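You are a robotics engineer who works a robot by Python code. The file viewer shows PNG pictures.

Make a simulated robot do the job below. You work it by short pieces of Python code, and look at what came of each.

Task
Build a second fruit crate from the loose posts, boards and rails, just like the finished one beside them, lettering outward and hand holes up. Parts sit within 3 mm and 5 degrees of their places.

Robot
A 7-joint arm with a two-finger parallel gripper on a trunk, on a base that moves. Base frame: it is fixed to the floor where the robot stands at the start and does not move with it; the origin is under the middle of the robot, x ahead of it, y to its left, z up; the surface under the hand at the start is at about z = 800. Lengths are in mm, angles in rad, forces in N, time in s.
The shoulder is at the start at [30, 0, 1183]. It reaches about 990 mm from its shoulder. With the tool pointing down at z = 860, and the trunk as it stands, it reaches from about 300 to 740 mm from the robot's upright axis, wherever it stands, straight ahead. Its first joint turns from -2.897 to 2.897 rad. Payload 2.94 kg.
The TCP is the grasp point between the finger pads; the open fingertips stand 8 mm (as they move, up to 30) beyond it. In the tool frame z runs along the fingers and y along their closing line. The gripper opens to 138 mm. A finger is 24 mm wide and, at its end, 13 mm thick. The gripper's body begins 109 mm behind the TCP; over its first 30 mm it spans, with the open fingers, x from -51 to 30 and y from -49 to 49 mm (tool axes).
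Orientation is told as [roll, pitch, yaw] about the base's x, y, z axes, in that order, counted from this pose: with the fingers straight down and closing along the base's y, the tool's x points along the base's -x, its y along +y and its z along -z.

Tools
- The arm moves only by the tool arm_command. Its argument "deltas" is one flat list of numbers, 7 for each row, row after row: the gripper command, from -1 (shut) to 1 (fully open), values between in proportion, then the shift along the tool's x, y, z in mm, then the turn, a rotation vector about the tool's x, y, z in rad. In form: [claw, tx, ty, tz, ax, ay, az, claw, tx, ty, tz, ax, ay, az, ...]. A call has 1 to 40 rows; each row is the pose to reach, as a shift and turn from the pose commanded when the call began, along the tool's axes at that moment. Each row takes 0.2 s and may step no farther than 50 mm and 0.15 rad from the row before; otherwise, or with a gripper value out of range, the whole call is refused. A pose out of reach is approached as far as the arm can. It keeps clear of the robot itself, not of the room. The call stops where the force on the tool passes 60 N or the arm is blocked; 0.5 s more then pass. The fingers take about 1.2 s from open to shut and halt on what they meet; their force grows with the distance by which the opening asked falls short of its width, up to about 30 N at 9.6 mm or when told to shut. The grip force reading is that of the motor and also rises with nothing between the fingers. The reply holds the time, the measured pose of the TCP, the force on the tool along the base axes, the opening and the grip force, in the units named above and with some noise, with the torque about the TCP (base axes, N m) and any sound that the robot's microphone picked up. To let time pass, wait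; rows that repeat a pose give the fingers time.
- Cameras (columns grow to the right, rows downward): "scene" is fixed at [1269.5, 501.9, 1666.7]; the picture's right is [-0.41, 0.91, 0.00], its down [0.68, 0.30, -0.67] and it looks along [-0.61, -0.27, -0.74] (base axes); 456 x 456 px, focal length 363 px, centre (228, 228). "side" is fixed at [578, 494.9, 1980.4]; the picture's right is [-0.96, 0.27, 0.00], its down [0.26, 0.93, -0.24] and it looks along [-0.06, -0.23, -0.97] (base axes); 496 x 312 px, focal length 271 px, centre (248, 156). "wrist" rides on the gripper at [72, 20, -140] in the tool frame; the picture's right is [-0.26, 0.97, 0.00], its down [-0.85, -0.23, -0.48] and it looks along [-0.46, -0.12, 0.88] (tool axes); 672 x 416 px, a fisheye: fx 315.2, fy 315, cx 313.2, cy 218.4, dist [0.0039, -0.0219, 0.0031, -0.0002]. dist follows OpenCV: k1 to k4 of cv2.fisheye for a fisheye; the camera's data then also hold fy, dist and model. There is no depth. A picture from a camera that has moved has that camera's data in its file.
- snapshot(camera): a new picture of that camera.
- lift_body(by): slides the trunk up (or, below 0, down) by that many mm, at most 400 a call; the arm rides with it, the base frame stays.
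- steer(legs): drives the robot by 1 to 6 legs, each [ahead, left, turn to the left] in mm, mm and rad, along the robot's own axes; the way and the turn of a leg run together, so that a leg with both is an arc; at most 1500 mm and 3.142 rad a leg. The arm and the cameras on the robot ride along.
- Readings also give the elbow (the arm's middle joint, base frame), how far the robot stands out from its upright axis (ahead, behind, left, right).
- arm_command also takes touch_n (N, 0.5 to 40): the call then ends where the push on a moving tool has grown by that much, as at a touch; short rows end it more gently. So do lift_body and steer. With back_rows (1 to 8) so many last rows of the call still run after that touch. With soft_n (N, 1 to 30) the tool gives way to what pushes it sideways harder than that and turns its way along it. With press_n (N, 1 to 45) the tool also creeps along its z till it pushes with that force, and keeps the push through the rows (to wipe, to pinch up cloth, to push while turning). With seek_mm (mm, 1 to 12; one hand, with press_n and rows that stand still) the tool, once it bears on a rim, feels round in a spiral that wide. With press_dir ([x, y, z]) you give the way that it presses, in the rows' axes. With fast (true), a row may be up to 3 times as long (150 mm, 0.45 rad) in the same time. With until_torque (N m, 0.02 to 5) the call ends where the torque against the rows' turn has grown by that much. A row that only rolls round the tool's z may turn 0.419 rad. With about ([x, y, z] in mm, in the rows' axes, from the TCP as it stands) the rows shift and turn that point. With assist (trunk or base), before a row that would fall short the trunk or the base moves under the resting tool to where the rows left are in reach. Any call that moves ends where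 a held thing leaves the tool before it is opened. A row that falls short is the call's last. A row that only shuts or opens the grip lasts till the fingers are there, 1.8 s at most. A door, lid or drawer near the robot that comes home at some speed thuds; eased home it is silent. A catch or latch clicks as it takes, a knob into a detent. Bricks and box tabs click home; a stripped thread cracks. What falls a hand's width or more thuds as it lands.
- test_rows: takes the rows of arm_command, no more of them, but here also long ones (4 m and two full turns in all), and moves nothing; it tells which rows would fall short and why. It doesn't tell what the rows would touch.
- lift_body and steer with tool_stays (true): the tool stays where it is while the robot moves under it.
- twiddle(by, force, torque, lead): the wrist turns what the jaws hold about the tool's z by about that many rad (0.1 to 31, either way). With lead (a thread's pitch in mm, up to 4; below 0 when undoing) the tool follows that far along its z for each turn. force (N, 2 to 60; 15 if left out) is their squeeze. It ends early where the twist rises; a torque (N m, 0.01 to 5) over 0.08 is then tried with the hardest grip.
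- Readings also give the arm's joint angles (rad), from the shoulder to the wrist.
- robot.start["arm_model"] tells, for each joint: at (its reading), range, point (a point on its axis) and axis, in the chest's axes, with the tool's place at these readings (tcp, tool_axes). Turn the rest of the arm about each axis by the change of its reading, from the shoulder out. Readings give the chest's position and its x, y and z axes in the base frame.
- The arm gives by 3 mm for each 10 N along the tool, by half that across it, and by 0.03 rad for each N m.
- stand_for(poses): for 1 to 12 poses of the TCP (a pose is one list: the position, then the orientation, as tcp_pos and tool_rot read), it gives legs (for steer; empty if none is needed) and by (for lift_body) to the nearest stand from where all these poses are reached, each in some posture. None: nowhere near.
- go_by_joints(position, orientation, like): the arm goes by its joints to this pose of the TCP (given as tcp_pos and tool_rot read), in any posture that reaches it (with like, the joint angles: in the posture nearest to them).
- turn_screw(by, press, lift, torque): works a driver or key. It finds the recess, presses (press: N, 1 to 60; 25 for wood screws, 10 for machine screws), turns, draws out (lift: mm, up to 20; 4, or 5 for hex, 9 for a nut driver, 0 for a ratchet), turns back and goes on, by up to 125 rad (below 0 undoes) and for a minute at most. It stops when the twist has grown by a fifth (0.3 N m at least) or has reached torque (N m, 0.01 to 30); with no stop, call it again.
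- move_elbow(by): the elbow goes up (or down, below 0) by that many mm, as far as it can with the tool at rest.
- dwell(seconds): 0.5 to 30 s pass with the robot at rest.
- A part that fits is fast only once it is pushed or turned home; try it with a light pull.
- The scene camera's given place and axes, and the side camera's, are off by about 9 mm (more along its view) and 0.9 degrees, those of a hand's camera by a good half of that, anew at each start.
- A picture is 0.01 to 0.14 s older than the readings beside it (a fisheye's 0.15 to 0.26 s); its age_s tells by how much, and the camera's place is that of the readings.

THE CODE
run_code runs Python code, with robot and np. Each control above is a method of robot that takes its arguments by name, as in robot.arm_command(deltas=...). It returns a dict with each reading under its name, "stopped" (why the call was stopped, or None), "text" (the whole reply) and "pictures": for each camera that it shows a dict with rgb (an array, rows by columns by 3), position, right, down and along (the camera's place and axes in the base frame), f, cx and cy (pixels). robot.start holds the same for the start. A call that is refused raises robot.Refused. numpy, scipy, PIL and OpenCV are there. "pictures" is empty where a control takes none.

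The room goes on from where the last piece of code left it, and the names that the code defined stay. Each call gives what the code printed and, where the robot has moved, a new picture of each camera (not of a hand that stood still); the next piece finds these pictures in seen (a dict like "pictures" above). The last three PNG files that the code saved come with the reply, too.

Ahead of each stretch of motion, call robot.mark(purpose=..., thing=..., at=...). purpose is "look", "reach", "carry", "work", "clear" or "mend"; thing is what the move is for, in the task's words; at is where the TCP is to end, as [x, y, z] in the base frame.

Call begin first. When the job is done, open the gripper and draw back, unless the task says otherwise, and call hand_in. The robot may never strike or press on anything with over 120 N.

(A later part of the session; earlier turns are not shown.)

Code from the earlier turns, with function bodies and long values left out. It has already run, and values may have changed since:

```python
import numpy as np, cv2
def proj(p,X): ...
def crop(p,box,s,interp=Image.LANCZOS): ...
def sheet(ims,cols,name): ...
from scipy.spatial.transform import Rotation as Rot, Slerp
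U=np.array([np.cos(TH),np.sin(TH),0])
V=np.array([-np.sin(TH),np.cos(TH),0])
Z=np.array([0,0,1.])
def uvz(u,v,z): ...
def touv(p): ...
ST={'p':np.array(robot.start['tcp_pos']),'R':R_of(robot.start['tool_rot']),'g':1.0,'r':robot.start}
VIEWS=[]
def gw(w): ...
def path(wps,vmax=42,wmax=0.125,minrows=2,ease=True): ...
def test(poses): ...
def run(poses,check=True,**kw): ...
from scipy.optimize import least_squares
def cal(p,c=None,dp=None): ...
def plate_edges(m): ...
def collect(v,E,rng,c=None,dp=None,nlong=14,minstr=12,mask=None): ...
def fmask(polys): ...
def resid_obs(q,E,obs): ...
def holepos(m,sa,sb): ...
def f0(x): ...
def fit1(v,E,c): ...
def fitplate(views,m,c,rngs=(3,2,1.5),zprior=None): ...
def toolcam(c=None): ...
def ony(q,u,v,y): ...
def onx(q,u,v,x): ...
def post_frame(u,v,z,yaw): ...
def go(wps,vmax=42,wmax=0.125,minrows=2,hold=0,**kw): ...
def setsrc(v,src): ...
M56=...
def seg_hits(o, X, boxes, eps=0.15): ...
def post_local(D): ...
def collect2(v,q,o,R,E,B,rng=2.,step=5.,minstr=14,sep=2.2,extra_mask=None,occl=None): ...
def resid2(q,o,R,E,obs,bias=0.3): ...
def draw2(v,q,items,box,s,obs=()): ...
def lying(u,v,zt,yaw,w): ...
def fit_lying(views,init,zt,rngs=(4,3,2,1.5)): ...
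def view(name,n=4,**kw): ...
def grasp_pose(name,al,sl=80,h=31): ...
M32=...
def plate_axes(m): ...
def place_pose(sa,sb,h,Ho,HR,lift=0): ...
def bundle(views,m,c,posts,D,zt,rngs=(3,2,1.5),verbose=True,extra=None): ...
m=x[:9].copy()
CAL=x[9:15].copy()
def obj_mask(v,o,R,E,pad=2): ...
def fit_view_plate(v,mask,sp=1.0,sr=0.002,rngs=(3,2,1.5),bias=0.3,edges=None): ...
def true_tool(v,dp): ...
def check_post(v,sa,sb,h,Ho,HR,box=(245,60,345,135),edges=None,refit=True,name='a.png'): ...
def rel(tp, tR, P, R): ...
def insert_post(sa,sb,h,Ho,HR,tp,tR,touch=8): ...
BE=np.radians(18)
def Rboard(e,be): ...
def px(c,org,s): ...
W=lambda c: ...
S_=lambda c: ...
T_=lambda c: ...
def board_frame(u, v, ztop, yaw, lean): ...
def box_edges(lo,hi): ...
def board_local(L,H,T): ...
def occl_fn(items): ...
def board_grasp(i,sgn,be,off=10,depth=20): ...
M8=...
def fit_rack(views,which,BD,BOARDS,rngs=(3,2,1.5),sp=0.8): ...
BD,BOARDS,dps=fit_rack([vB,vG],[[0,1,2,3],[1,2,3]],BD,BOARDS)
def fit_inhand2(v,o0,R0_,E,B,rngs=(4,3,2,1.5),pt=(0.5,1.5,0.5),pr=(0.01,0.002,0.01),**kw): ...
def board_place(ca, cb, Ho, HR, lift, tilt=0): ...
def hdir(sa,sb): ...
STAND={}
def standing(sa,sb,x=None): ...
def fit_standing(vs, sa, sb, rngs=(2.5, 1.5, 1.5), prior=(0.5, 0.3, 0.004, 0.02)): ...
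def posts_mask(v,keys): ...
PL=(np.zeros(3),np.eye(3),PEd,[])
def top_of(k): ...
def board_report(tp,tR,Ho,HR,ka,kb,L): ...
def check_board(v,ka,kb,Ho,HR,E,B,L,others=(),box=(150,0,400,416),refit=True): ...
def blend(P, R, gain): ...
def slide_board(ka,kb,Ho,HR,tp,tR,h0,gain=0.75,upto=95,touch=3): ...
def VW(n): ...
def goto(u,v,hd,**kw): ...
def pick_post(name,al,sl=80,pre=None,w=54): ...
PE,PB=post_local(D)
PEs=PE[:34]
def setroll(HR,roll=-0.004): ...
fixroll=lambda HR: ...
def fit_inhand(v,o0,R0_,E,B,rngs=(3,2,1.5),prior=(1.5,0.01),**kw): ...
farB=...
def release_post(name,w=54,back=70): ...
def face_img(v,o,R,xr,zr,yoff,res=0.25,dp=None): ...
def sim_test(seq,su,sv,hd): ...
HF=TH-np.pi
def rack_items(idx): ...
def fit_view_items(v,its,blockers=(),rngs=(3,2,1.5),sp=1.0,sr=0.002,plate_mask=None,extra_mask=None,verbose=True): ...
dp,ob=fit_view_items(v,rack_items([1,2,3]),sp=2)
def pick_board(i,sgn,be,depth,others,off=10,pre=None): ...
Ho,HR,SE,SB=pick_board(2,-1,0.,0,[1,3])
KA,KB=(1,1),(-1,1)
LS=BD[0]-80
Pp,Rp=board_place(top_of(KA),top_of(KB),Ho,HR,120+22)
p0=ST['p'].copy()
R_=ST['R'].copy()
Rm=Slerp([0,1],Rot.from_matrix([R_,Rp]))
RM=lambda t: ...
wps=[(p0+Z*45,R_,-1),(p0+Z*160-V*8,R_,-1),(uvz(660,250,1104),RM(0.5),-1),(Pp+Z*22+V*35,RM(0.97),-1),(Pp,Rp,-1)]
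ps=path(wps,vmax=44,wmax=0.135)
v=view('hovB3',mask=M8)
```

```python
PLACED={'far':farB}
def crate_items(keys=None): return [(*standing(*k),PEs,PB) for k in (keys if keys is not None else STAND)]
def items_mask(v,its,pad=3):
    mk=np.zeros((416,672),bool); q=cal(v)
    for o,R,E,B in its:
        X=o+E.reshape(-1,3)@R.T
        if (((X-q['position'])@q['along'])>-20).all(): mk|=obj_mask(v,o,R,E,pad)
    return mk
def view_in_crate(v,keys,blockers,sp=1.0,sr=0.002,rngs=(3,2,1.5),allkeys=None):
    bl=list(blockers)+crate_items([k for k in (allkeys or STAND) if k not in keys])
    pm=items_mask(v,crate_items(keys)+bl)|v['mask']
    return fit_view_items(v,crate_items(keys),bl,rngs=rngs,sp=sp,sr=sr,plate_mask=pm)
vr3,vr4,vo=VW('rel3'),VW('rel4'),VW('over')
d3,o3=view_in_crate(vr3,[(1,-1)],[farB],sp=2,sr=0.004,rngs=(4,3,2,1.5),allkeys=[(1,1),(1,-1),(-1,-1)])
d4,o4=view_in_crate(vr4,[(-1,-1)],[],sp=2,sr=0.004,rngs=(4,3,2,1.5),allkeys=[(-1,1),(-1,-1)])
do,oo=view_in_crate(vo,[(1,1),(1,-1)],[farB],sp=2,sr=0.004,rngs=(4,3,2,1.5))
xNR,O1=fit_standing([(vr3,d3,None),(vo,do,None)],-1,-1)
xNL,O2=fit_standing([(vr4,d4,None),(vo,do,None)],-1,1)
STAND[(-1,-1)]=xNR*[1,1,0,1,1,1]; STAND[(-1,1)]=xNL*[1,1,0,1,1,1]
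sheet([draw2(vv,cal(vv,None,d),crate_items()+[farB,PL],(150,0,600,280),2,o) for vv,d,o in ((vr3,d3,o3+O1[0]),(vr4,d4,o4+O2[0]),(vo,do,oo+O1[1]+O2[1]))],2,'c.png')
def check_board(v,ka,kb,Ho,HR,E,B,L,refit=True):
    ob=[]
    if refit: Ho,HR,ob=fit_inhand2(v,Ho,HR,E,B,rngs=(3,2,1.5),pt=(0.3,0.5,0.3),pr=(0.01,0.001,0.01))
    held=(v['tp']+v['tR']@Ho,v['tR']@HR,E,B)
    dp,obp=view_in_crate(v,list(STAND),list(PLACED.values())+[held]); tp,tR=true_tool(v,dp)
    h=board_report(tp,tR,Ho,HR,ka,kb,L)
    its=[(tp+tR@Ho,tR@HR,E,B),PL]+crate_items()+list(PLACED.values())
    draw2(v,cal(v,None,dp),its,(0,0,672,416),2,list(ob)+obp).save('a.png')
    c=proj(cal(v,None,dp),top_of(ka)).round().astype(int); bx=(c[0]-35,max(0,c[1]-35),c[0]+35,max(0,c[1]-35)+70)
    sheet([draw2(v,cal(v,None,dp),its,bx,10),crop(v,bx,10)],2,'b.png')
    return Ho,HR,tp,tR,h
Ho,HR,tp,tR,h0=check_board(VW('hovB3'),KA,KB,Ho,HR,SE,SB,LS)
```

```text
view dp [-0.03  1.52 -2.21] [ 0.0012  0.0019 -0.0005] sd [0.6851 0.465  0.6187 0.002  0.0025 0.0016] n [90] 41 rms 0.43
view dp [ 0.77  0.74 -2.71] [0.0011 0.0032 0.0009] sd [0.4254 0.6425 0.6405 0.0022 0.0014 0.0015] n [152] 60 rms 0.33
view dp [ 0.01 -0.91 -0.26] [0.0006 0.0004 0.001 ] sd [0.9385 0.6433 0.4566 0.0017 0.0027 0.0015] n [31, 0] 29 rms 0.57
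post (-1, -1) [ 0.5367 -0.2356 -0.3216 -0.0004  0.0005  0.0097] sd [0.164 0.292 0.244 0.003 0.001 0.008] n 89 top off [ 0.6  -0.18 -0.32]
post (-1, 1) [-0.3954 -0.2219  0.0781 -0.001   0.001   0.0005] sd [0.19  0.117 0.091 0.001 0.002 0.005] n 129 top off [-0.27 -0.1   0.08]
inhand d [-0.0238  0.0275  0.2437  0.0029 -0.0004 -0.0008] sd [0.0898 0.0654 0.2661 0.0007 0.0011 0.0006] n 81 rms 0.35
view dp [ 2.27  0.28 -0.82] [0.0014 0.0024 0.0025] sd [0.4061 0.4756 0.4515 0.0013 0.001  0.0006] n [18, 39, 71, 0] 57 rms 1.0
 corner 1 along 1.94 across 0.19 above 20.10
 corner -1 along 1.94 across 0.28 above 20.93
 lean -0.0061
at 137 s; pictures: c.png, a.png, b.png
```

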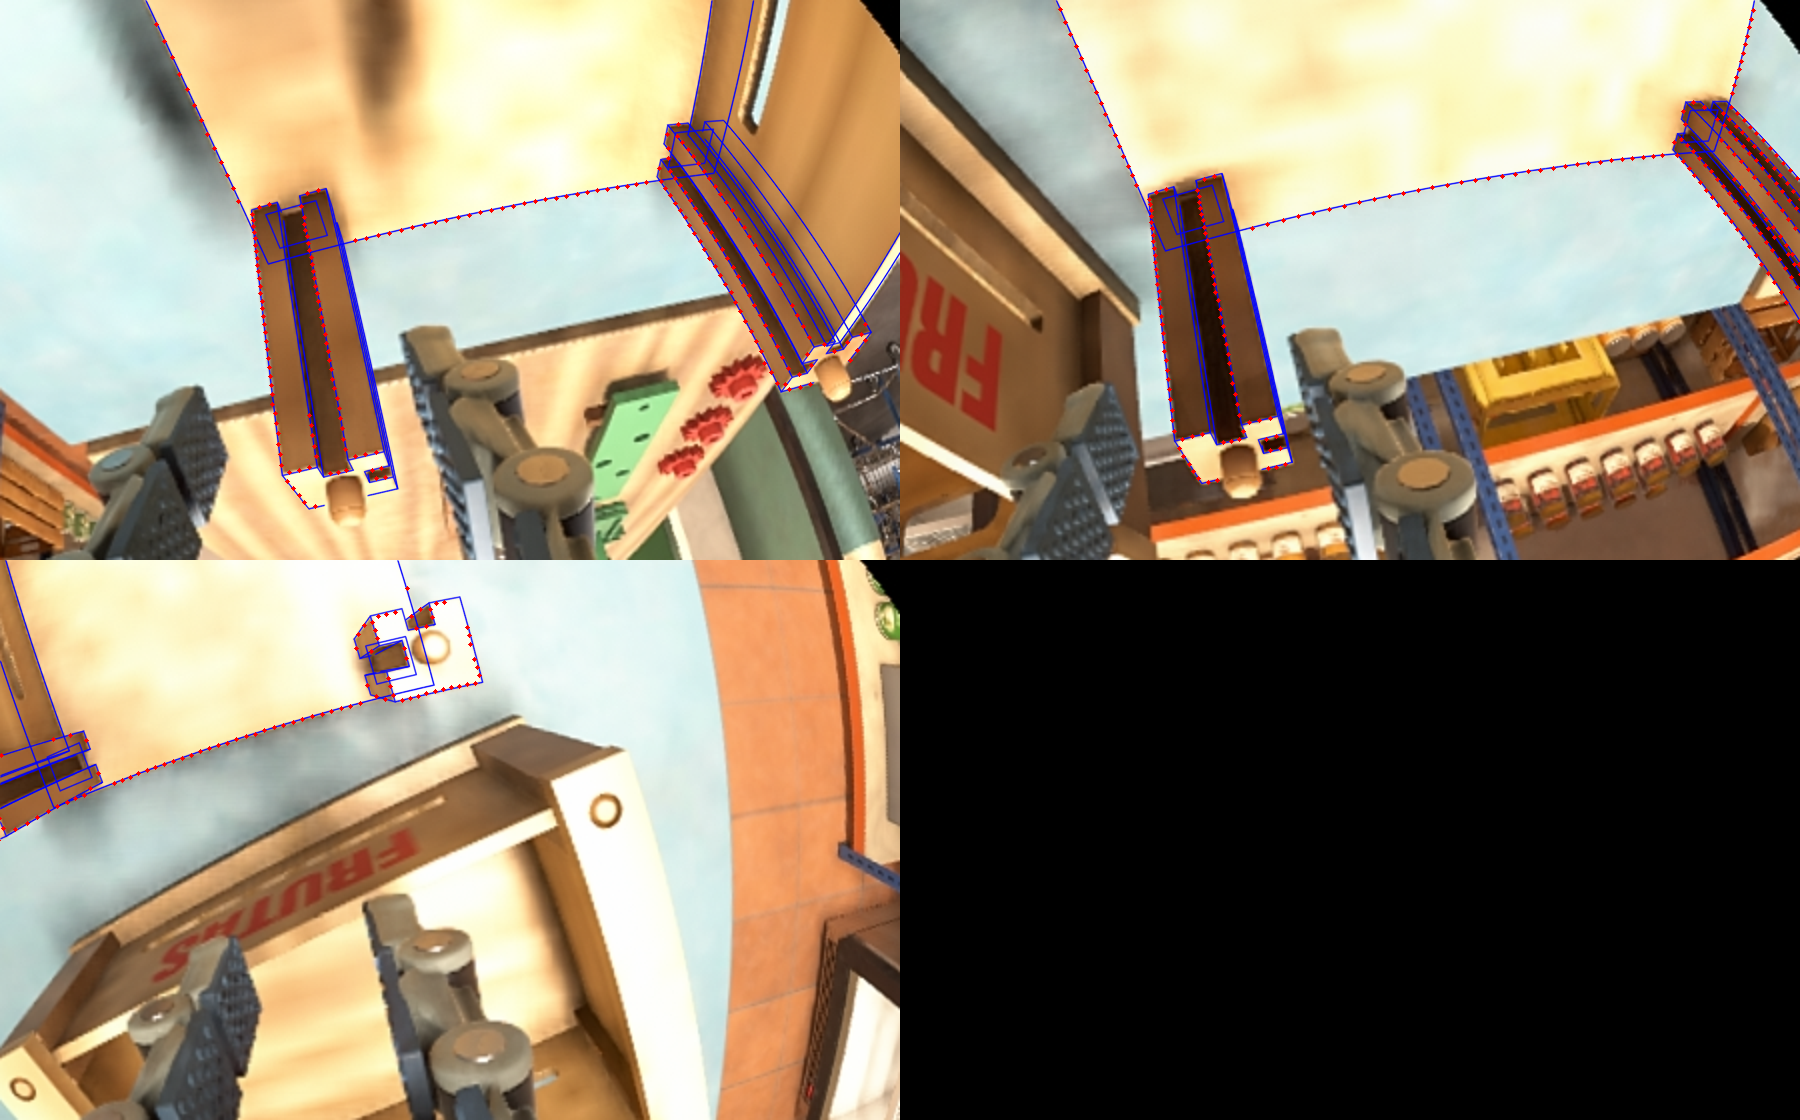

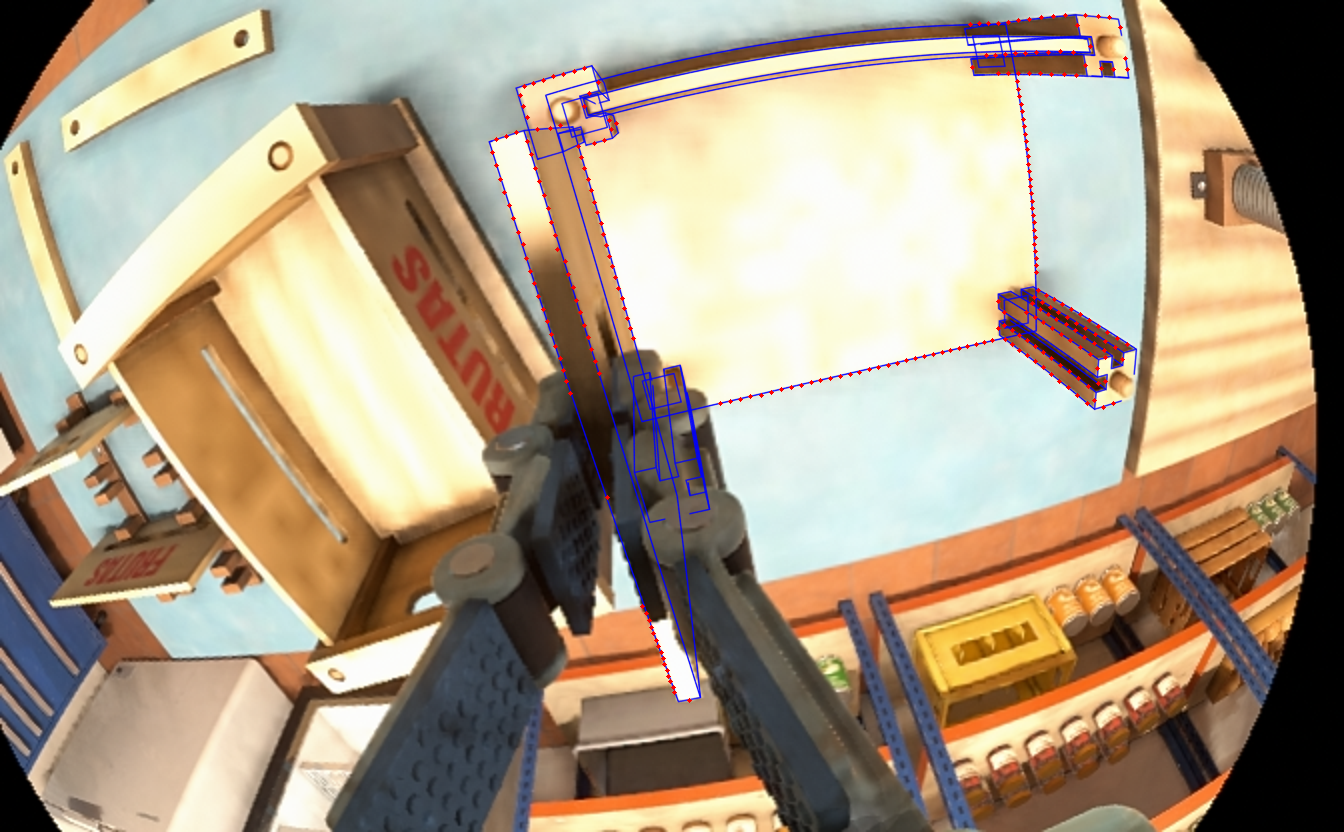

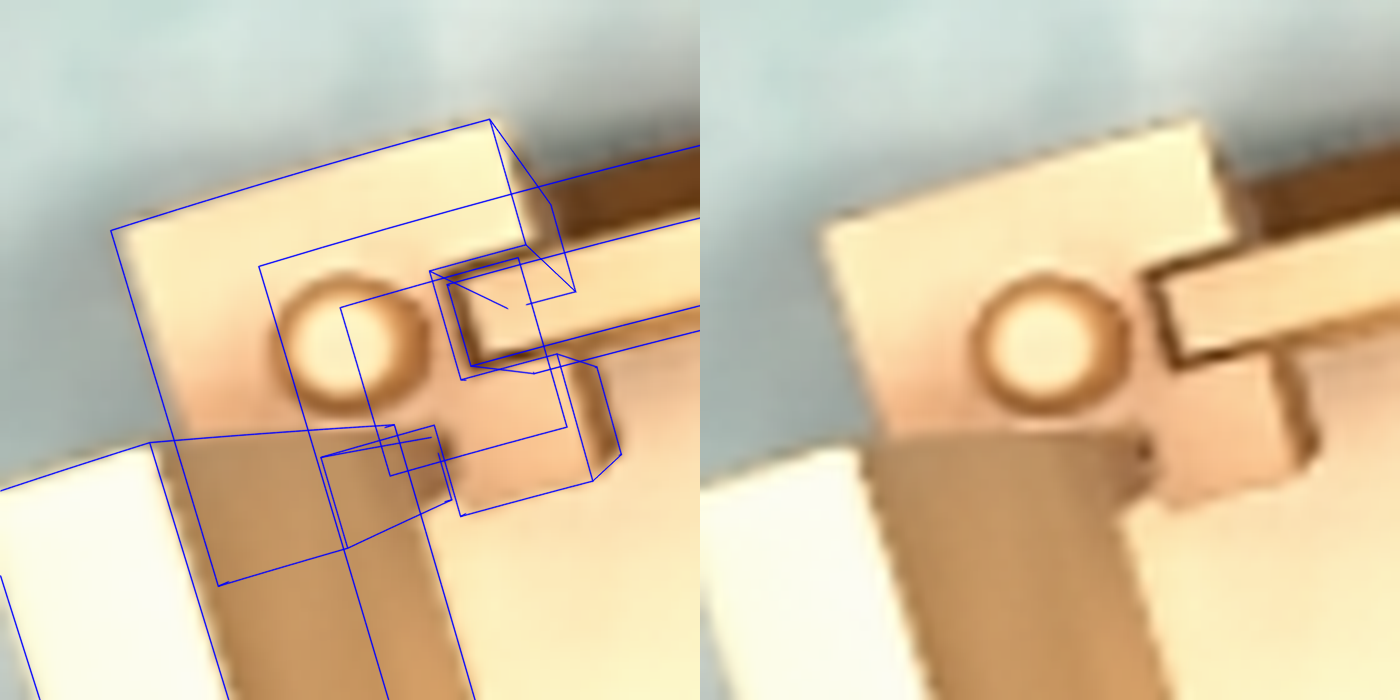

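```python
def local_fix(v,dp,ka,held):
    # where the visible target post's top really shows in this view
    o,R=standing(*ka); q=cal(v,None,dp); x=np.zeros(2); Et=np.array([e for e in PEs if e[0][0]>100 and e[1][0]>100])
    oc=occl_fn([(a,b,d) for a,b,c,d in list(PLACED.values())+[held]])
    for rng in (2,1.5):
        ob=collect2(v,q,o+uvz(x[0],x[1],0),R,Et,PB,rng,step=2.5,sep=1.5,minstr=8,occl=oc)
        x=least_squares(lambda x:np.r_[resid2(q,o+uvz(x[0],x[1],0),R,Et,ob,0.15)/0.4,x/1.0],x,loss='soft_l1').x
    print(' local post offset (u,v)',x.round(2),'n',len(ob)); return uvz(x[0],x[1],0)
def check_board(v,ka,kb,Ho,HR,E,B,L,refit=True,share=0.6):
    ob=[]
    if refit: Ho,HR,ob=fit_inhand2(v,Ho,HR,E,B,rngs=(3,2,1.5),pt=(0.3,0.5,0.3),pr=(0.01,0.001,0.01))
    held=(v['tp']+v['tR']@Ho,v['tR']@HR,E,B)
    dp,obp=view_in_crate(v,list(STAND),list(PLACED.values())+[held]); tp,tR=true_tool(v,dp)
    d=local_fix(v,dp,ka,(tp+tR@Ho,tR@HR,E,B)); dp[:3]-=d*share; tp,tR=true_tool(v,dp)
    h=board_report(tp,tR,Ho,HR,ka,kb,L)
    its=[(tp+tR@Ho,tR@HR,E,B),PL]+crate_items()+list(PLACED.values())
    draw2(v,cal(v,None,dp),its,(0,0,672,416),2,list(ob)+obp).save('a.png')
    c=proj(cal(v,None,dp),top_of(ka)).round().astype(int); bx=(c[0]-35,max(0,c[1]-35),c[0]+35,max(0,c[1]-35)+70)
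    sheet([draw2(v,cal(v,None,dp),its,bx,10),crop(v,bx,10)],2,'b.png')
    return Ho,HR,tp,tR,h
def sink_board(ka,kb,Ho,HR,tp,tR,to=124,gain=0.85):
    P_,R_=blend(*rel(tp,tR,*board_place(top_of(ka),top_of(kb),Ho,HR,to)),gain); h=(ST['p']-P_)[2]
    return run([(P_+Z*(h-3),R_,-1),(P_+Z*(h*0.55),R_,-1),(P_+Z*h*0.27,R_,-1),(P_,R_,-1),(P_,R_,-1),(P_,R_,-1)],touch_n=3)
Ho,HR,tp,tR,h0=check_board(VW('hovB3'),KA,KB,Ho,HR,SE,SB,LS,refit=False)
sink_board(KA,KB,Ho,HR,tp,tR)
v=view('hovB3b',mask=M8)
Ho,HR,tp,tR,h0=check_board(v,KA,KB,Ho,HR,SE,SB,LS)
```

```text
view dp [ 2.27  0.28 -0.82] [0.0014 0.0024 0.0025] sd [0.4061 0.4756 0.4515 0.0013 0.001  0.0006] n [18, 39, 71, 0] 57 rms 1.0
 local post offset (u,v) [-0.22 -0.65] n 43
 corner 1 along 2.08 across 0.58 above 20.10
 corner -1 along 2.08 across 0.67 above 20.93
 lean -0.0061
t 138.7 stop None uv [ 687.8  -36.  1060. ] rot [0.002, 0.006, -2.879] F [0.9, -1.0, -0.7] T [-0.01, -0.01, -0.01] w 7.3 ff 30.4 q [-0.506, 0.986, 0.113, 0.785, -0.093, 1.377, 0.567] chest [1286.7  313.6 1195.8]
  > mean force: [0.02, 0.21, -0.47]
   err [0.85 0.63 1.27] [-0.0019 -0.0076  0.0015] rows 6
inhand d [-0.0086 -0.0651  0.1426  0.0008 -0.0005  0.0002] sd [0.0902 0.0595 0.2379 0.0007 0.0012 0.0006] n 82 rms 0.36
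view dp [ 0.5  -0.03 -1.05] [ 0.0008  0.0033 -0.0004] sd [0.3988 0.4314 0.4327 0.0012 0.001  0.0006] n [16, 32, 75, 0] 57 rms 0.98
 local post offset (u,v) [-0.34 -0.56] n 46
 corner 1 along 0.16 across -0.04 above 5.65
 corner -1 along 0.17 across 0.17 above 4.70
 lean 0.0024
at 139 s; pictures: scene, wrist, side, a.png, b.png
```

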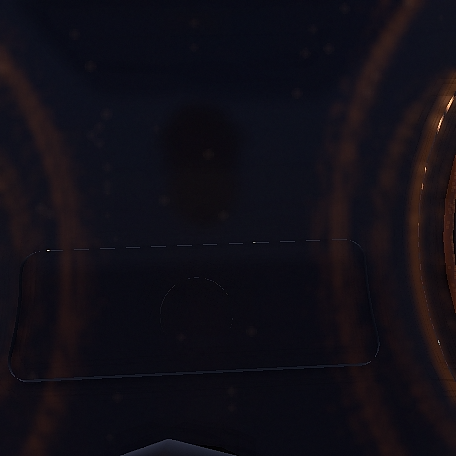

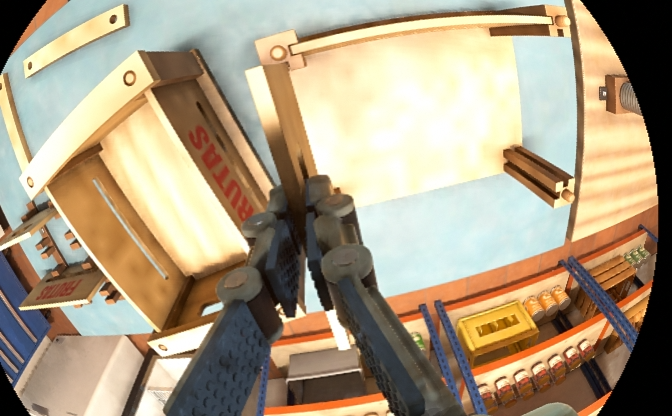

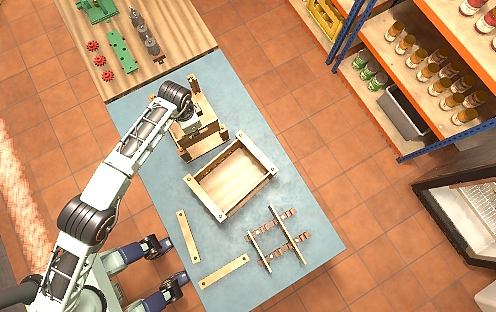

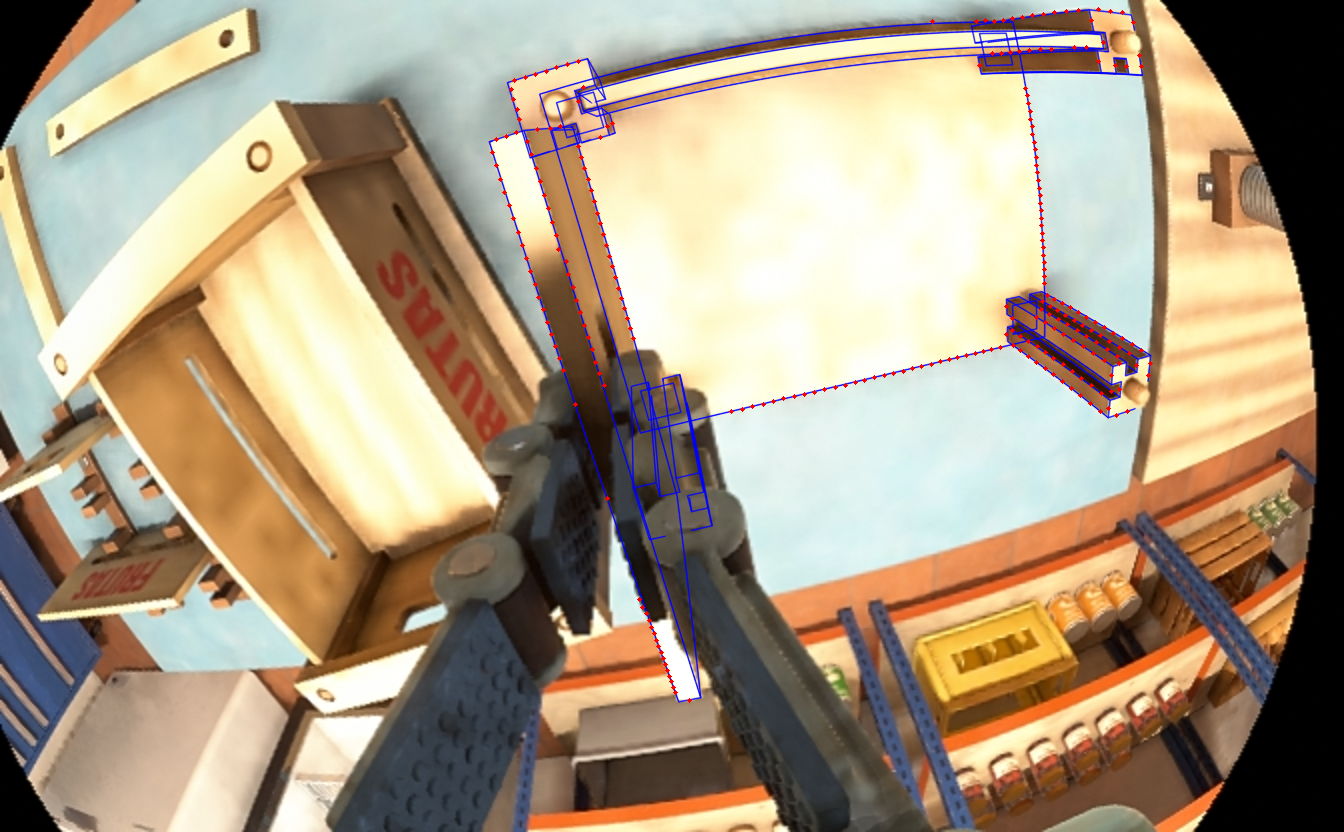

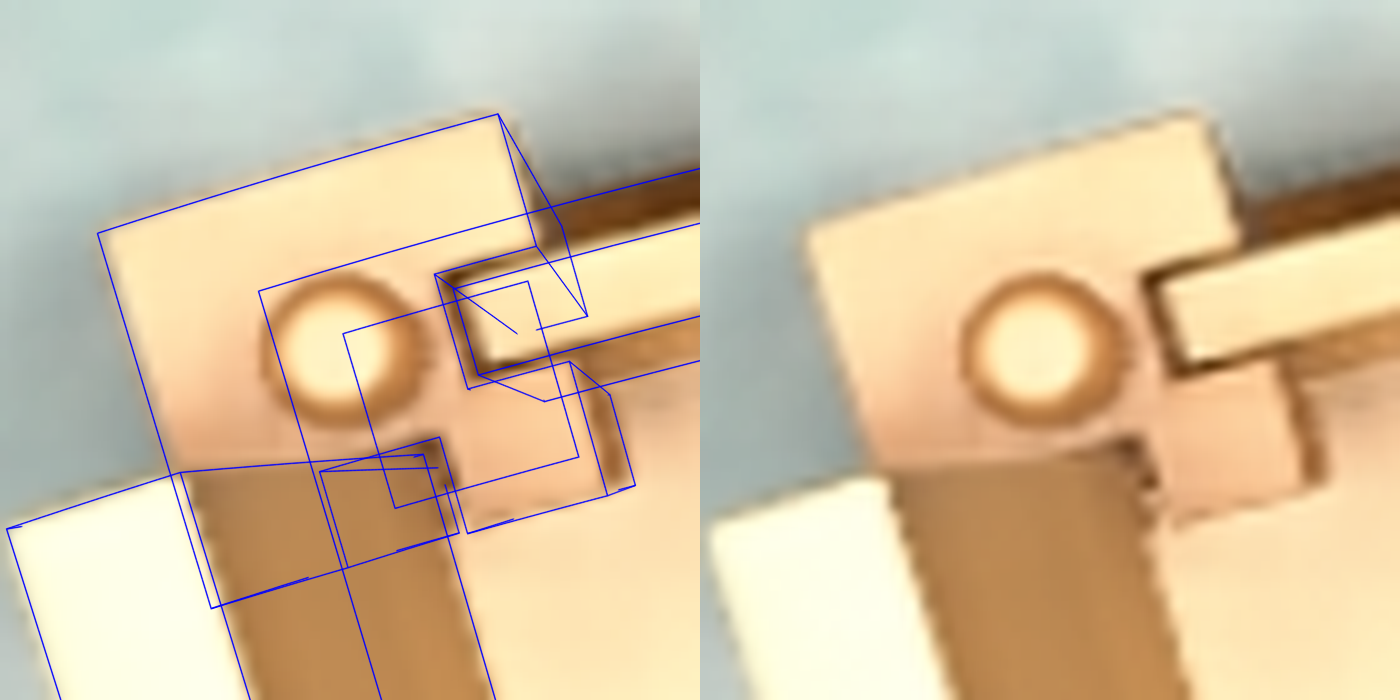

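```python
r=slide_board(KA,KB,Ho,HR,tp,tR,h0,upto=-5)
v=view('inB3',mask=M8)
_=check_board(v,KA,KB,Ho,HR,SE,SB,LS,refit=False)
```

```text
t 145.1 stop stopped in row 29: the force on the tool changed by as much as was asked; the commanded pose now lies on the row's line, as far along as the tool got uv [686.6 -35.7 935.6] rot [0.001, -0.002, -2.88] F [0.2, 0.3, 0.1] T [0.02, -0.01, -0.03] w 7.3 ff 30.2 q [-0.508, 1.108, 0.099, 0.911, -0.098, 1.124, 0.576] chest [1286.8  313.7 1195.7]
  > stopped in row 29: the force on the tool changed by as much as was asked; the commanded pose now lies on the row's line, as far along as the tool got
   err [-1.63  0.56  5.83] [-0.0018  0.0035 -0.002 ] rows 29
board bottom now 0.8
view dp [ 0.91 -0.01 -1.2 ] [-0.0016  0.0015  0.0023] sd [0.1074 0.1214 0.1705 0.0006 0.0006 0.0002] n [53, 8, 135, 20] 56 rms 0.66
 local post offset (u,v) [-0.04 -0.04] n 121
 corner 1 along -1.60 across -0.62 above -119.54
 corner -1 along -1.60 across -0.69 above -119.32
 lean 0.0042
at 145 s; pictures: scene, wrist, side, a.png, b.png
```

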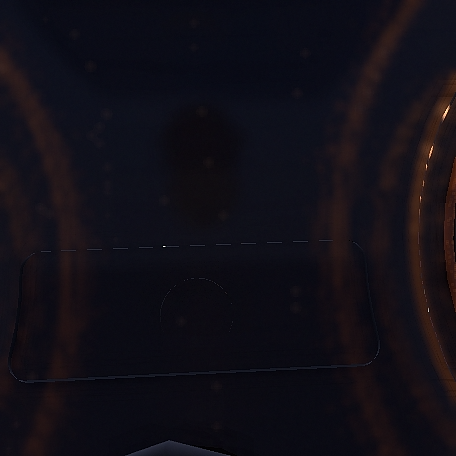

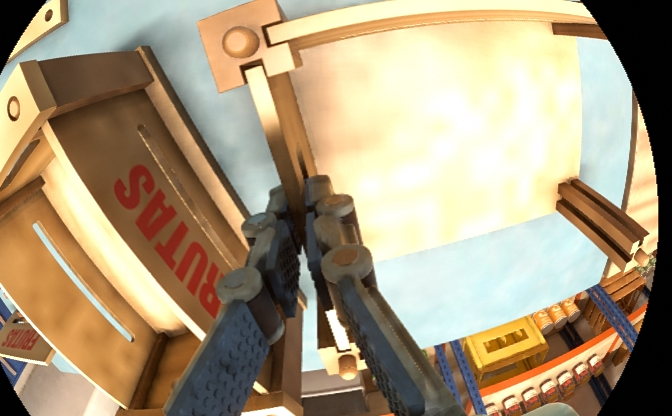

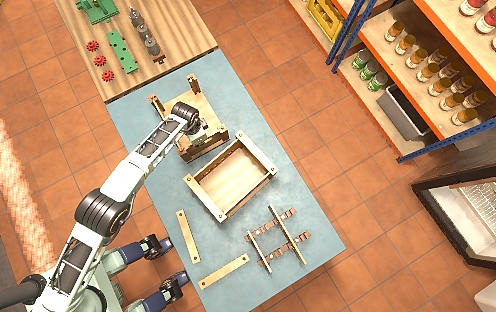

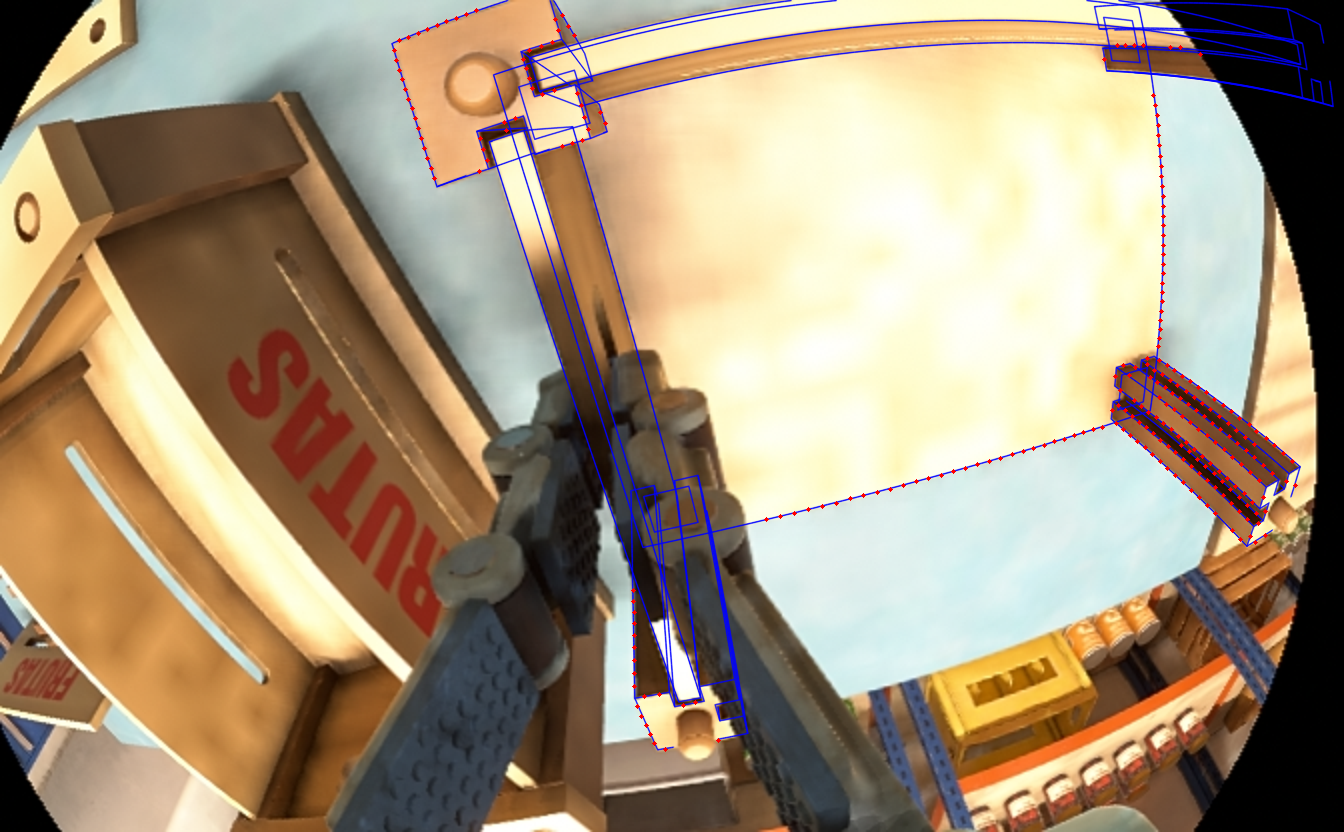

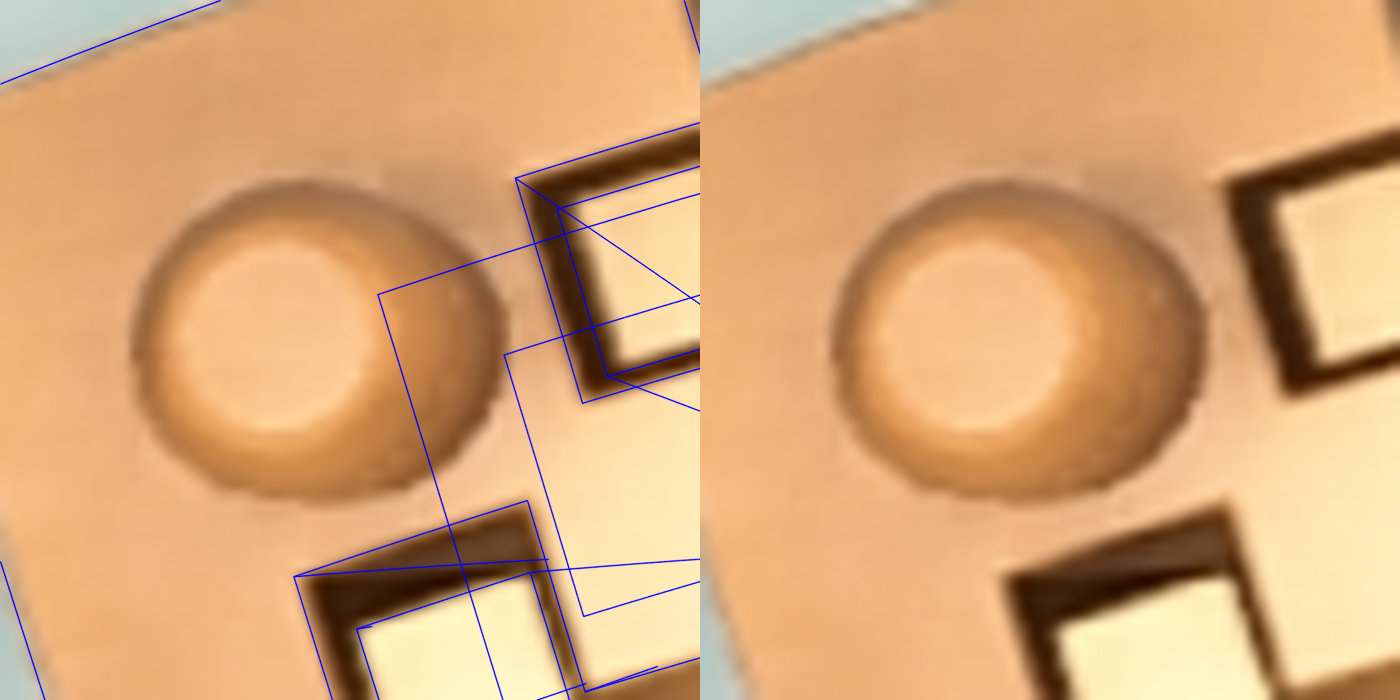

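```python
def placed_board(ka,kb,L):
    ca,cb=top_of(ka),top_of(kb); e=ca-cb; e[2]=0; e/=np.linalg.norm(e); o=(ca+cb)/2; o[2]=m[2]+BD[1]
    return (o,np.stack([e,np.cross(Z,e),Z],1),*board_local(L,BD[1],BD[3]))
PLACED['left']=placed_board(KA,KB,LS)
def release_board(name,shift=np.zeros(3),up=70):
    Rc=ST['R'].copy(); p0=ST['p']+shift
    robot.mark(purpose='clear',thing=name,at=[float(t) for t in p0+Z*up])
    ps=([(p0,Rc,-1)] if np.any(shift) else [])+[(p0,Rc,gw(32))]+[(p0+Z*up*t,Rc,gw(32)) for t in (0.3,0.7,1)]
    run(ps)
release_board('left short board',U*1.0)
v=view('relB3',mask=M32)
BOARDS[1:,0]-=1.2
Pg,Rg,_,_=board_grasp(1,1,BE,10,20)
robot.mark(purpose='reach',thing='second long board',at=[float(t) for t in Pg])
Rm=Slerp([0,1],Rot.from_matrix([ST['R'],Rg])); RM=lambda t:Rm(t).as_matrix()
Ho,HR,LE,LB=pick_board(1,1,BE,20,[3],pre=[(uvz(630,230,1040),RM(0.6),gw(34)),(Pg+Z*105-V*25,Rg,gw(34))])
```

```text
t 146.7 stop None uv [ 688.6  -35.7 1005.1] rot [0.002, -0.004, -2.88] F [-0.2, 0.4, 0.3] T [-0.03, 0.02, 0.03] w 32.0 ff 0.0 q [-0.506, 1.014, 0.103, 0.888, -0.091, 1.239, 0.572] chest [1286.6  313.6 1195.7]
   err [ 1.06  0.   -0.5 ] [-0.0015  0.0017  0.    ] rows 5
t 152.1 stop None uv [566.  457.1 908.1] rot [0.006, 0.32, -1.313] F [0.6, 0.3, 0.3] T [0.02, -0.1, -0.04] w 7.5 ff 29.4 q [0.136, 1.292, 0.161, 0.663, -0.51, 1.206, -1.487] chest [1286.9  313.7 1195.8]
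  > mean force: [0.06, 0.14, 0.2]
   err [-2.66 -0.19  2.79] [ 0.0071 -0.0041  0.0072] rows 24
view dp [-1.1   0.75 -1.02] [-0.0001 -0.0081 -0.0008] sd [0.2697 0.3873 0.1542 0.0013 0.0014 0.0011] n [178] 0 rms 0.74
expected [ -4.08   2.85 -20.62]
inhand d [-0.2435  1.1464 -1.8586 -0.0318  0.0016 -0.0002] sd [0.4432 0.0707 0.4129 0.0008 0.0023 0.0005] n 164 rms 0.27
[ -4.88  -0.07 -18.94] [[ 0.9494  0.0006  0.3142]
 [ 0.0067 -0.9998 -0.0183]
 [ 0.3141  0.0195 -0.9492]]
at 152 s; pictures: scene, wrist, side, b.png
```

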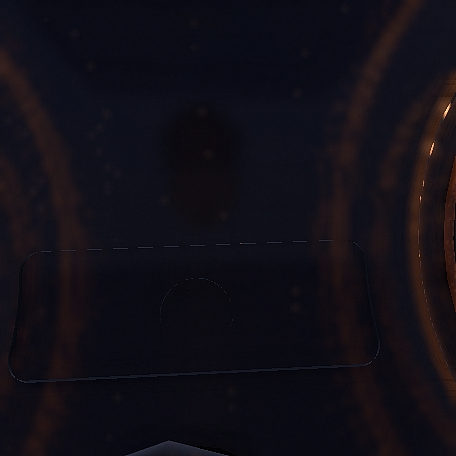

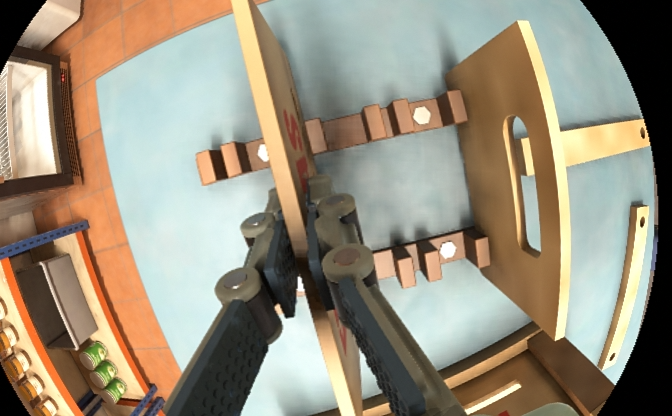

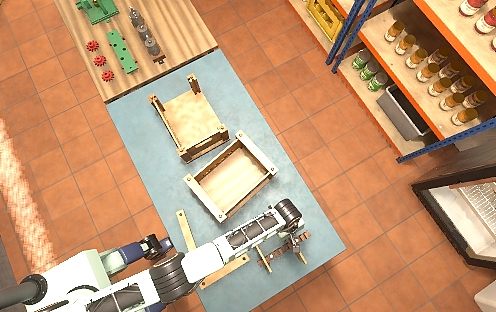

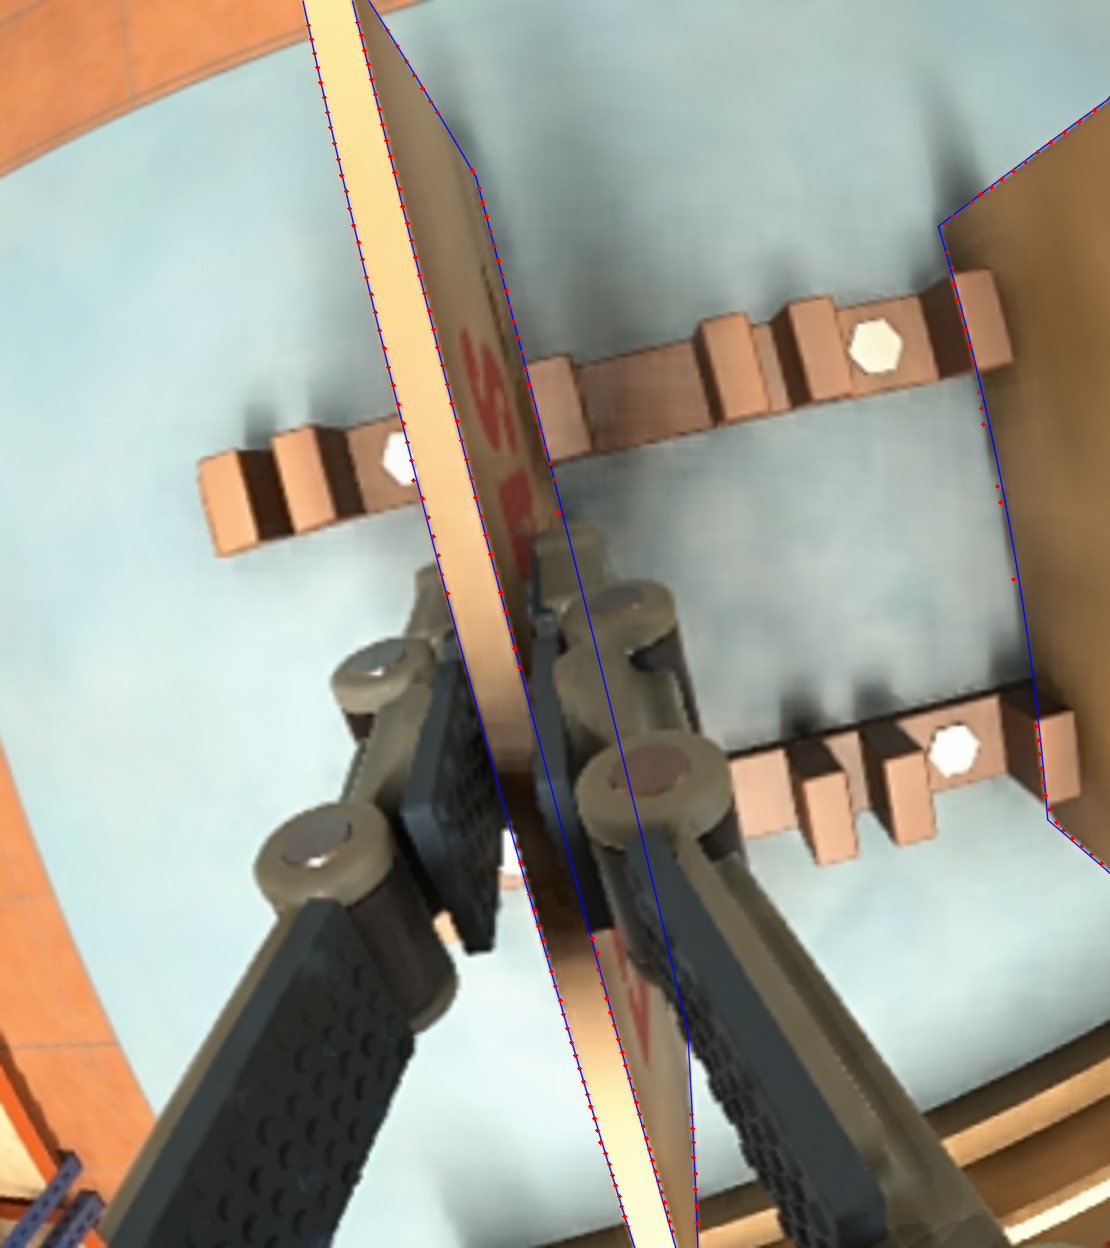

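```python
KA,KB=(-1,-1),(-1,1)
HRn=HR@Rot.from_rotvec([0.02,0,0]).as_matrix()
Pp,Rp=board_place(top_of(KA),top_of(KB),Ho,HRn,120+24); print(touv(Pp),touv(Rp[:,0]),touv(Rp[:,2]))
SV=52; dv=touv(np.array(ST['r']['chest position']))[1]-SV
p0=ST['p'].copy()+U*2; R_=ST['R'].copy()
Rh=Rboard(U,BE)
wps=[(p0+Z*45,R_,-1),(uvz(590,445,1075),R_,-1),(uvz(650,270,1090),Rh,-1),(Pp+V*dv+Z*22+U*8,Rp,-1)]
ps=path(wps,vmax=44,wmax=0.138)
for P,R,g in ps[::2]: print(touv(P).round(),touv(P+R@(Ho+HR@np.array([-124,0,-117]))).round(),touv(P+R@(Ho+HR@np.array([124,0,-117]))).round())
print(len(ps),test(ps))
```

```text
[ 586.53470062 -181.63166564 1061.66854667] [ 0.0244246  -0.94906297  0.31413836] [ 0.00628558 -0.3140801  -0.94937568]
[566. 457. 924.] [570. 323. 823.] [569. 571. 823.]
[ 573.  455. 1000.] [576. 320. 900.] [575. 568. 900.]
[ 589.  446. 1074.] [592. 311. 973.] [591. 559. 973.]
[ 603.  432. 1079.] [577. 300. 979.] [629. 543. 979.]
[ 618.  410. 1083.] [560. 288. 983.] [670. 511. 983.]
[ 632.  382. 1086.] [547. 278. 986.] [706. 467. 986.]
[ 643.  351. 1088.] [536. 269. 988.] [736. 415. 987.]
[ 651.  318. 1089.] [527. 265. 989.] [756. 359. 988.]
[ 653.  287. 1090.] [519. 266. 990.] [765. 301. 989.]
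[ 648.  260. 1090.] [513. 271. 990.] [760. 247. 989.]
[ 641.  233. 1090.] [513. 276. 990.] [746. 193. 989.]
[ 633.  204. 1089.] [519. 277. 989.] [726. 140. 989.]
[ 625.  175. 1089.] [532. 272. 989.] [700.  90. 988.]
[ 616.  144. 1088.] [549. 261. 987.] [668.  44. 987.]
[ 606.  112. 1086.] [569. 242. 986.] [633.   2. 985.]
[ 596.   85. 1084.] [587. 219. 984.] [600. -28. 984.]
32 every row is in reach
at 152 s; pictures: scene, wrist, side
```

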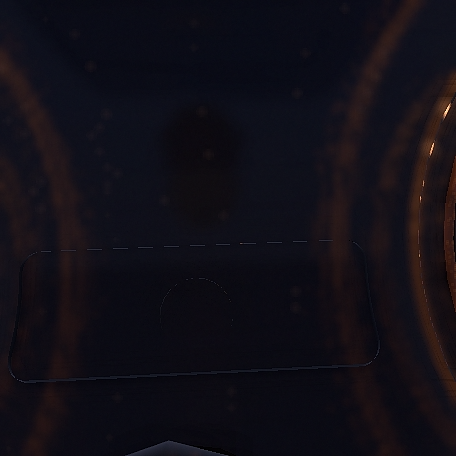

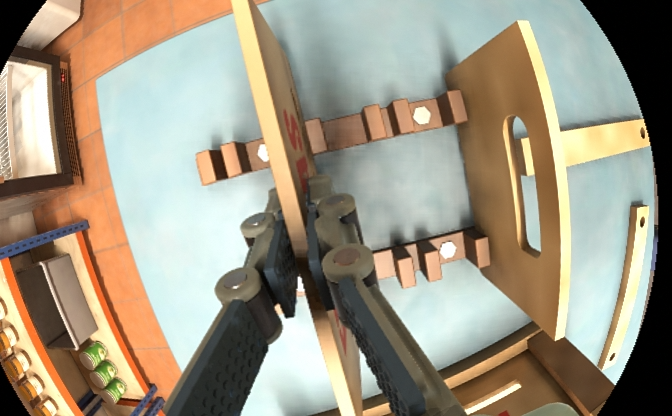

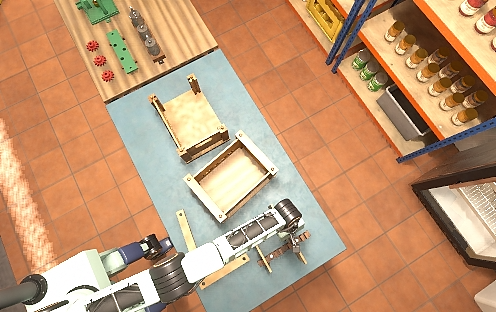

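```python
robot.mark(purpose='carry',thing='second long board into the near posts, lettering outward',at=[float(t) for t in Pp-Z*144])
run(ps)
goto(1287,SV,HF)
v=view('carB2',mask=M8)
Ho,HR,ob=fit_inhand2(v,Ho+[0,0.8,0],HRn,LE,LB,rngs=(5,3,2,1.5),pt=(0.6,1.0,0.8),pr=(0.01,0.002,0.01)); print(Ho.round(2),HR.round(4))
Pp,Rp=board_place(top_of(KA),top_of(KB),Ho,HR,120+22)
go([(Pp,Rp,-1)],vmax=15,hold=2)
v=view('hovB2',mask=M8)
Ho,HR,tp,tR,h0=check_board(v,KA,KB,Ho,HR,LE,LB,BD[0])
```

```text
t 159.0 stop None uv [ 595.1   79.1 1083.4] rot [0.007, 0.327, 1.843] F [-0.7, -0.2, -1.5] T [-0.03, 0.02, 0.02] w 7.5 ff 30.0 q [-0.194, 1.038, 0.073, 0.658, 0.26, 1.382, 1.73] chest [1286.7  312.4 1197.4]
   err [ 0.57 -0.97 -0.27] [-0.0085  0.0028  0.0005] rows 32
[ -0.467 260.399   0.001]
t 161.9 stop None uv [ 596.3 -183.4 1081.9] rot [0.006, 0.32, 1.839] F [-0.2, 0.0, -1.6] T [-0.02, -0.03, 0.01] w 7.5 ff 29.5 q [-0.197, 1.035, 0.068, 0.661, 0.257, 1.377, 1.74] chest [1286.5   51.8 1197.8]
inhand d [ 0.0274  0.4184 -0.0142 -0.0118  0.0008  0.0025] sd [0.3881 0.0693 0.3887 0.0009 0.0019 0.0004] n 159 rms 0.34
[ -4.85   0.31 -18.92] [[ 0.9491  0.0007  0.3149]
 [ 0.0041 -0.9999 -0.0101]
 [ 0.3149  0.0109 -0.9491]]
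t 163.2 stop None uv [ 587.6 -180.9 1062.2] rot [-0.005, 0.316, 1.836] F [-0.5, 0.3, -1.8] T [-0.01, 0.02, 0.0] w 7.5 ff 29.9 q [-0.195, 1.117, 0.066, 0.564, 0.255, 1.407, 1.74] chest [1286.7   51.3 1197.8]
  > mean force: [0.0, 0.16, -0.68]
   err [0.5  0.68 2.51] [ 0.0028  0.0063 -0.0002] rows 6
inhand d [ 0.0713 -0.0164 -0.0445  0.0009  0.0003 -0.0001] sd [0.2529 0.0513 0.2549 0.0011 0.001  0.0003] n 154 rms 0.4
view dp [-0.16 -1.54 -0.65] [0.0016 0.0011 0.0018] sd [0.5313 0.5595 0.3566 0.0013 0.0014 0.0011] n [4, 54, 9, 0] 33 rms 0.35
 local post offset (u,v) [0.01 0.15] n 24
 corner 1 along 0.07 across -0.17 above 23.10
 corner -1 along 0.07 across -0.54 above 24.72
 lean 0.0051
at 163 s; pictures: scene, wrist, side, a.png, b.png
```

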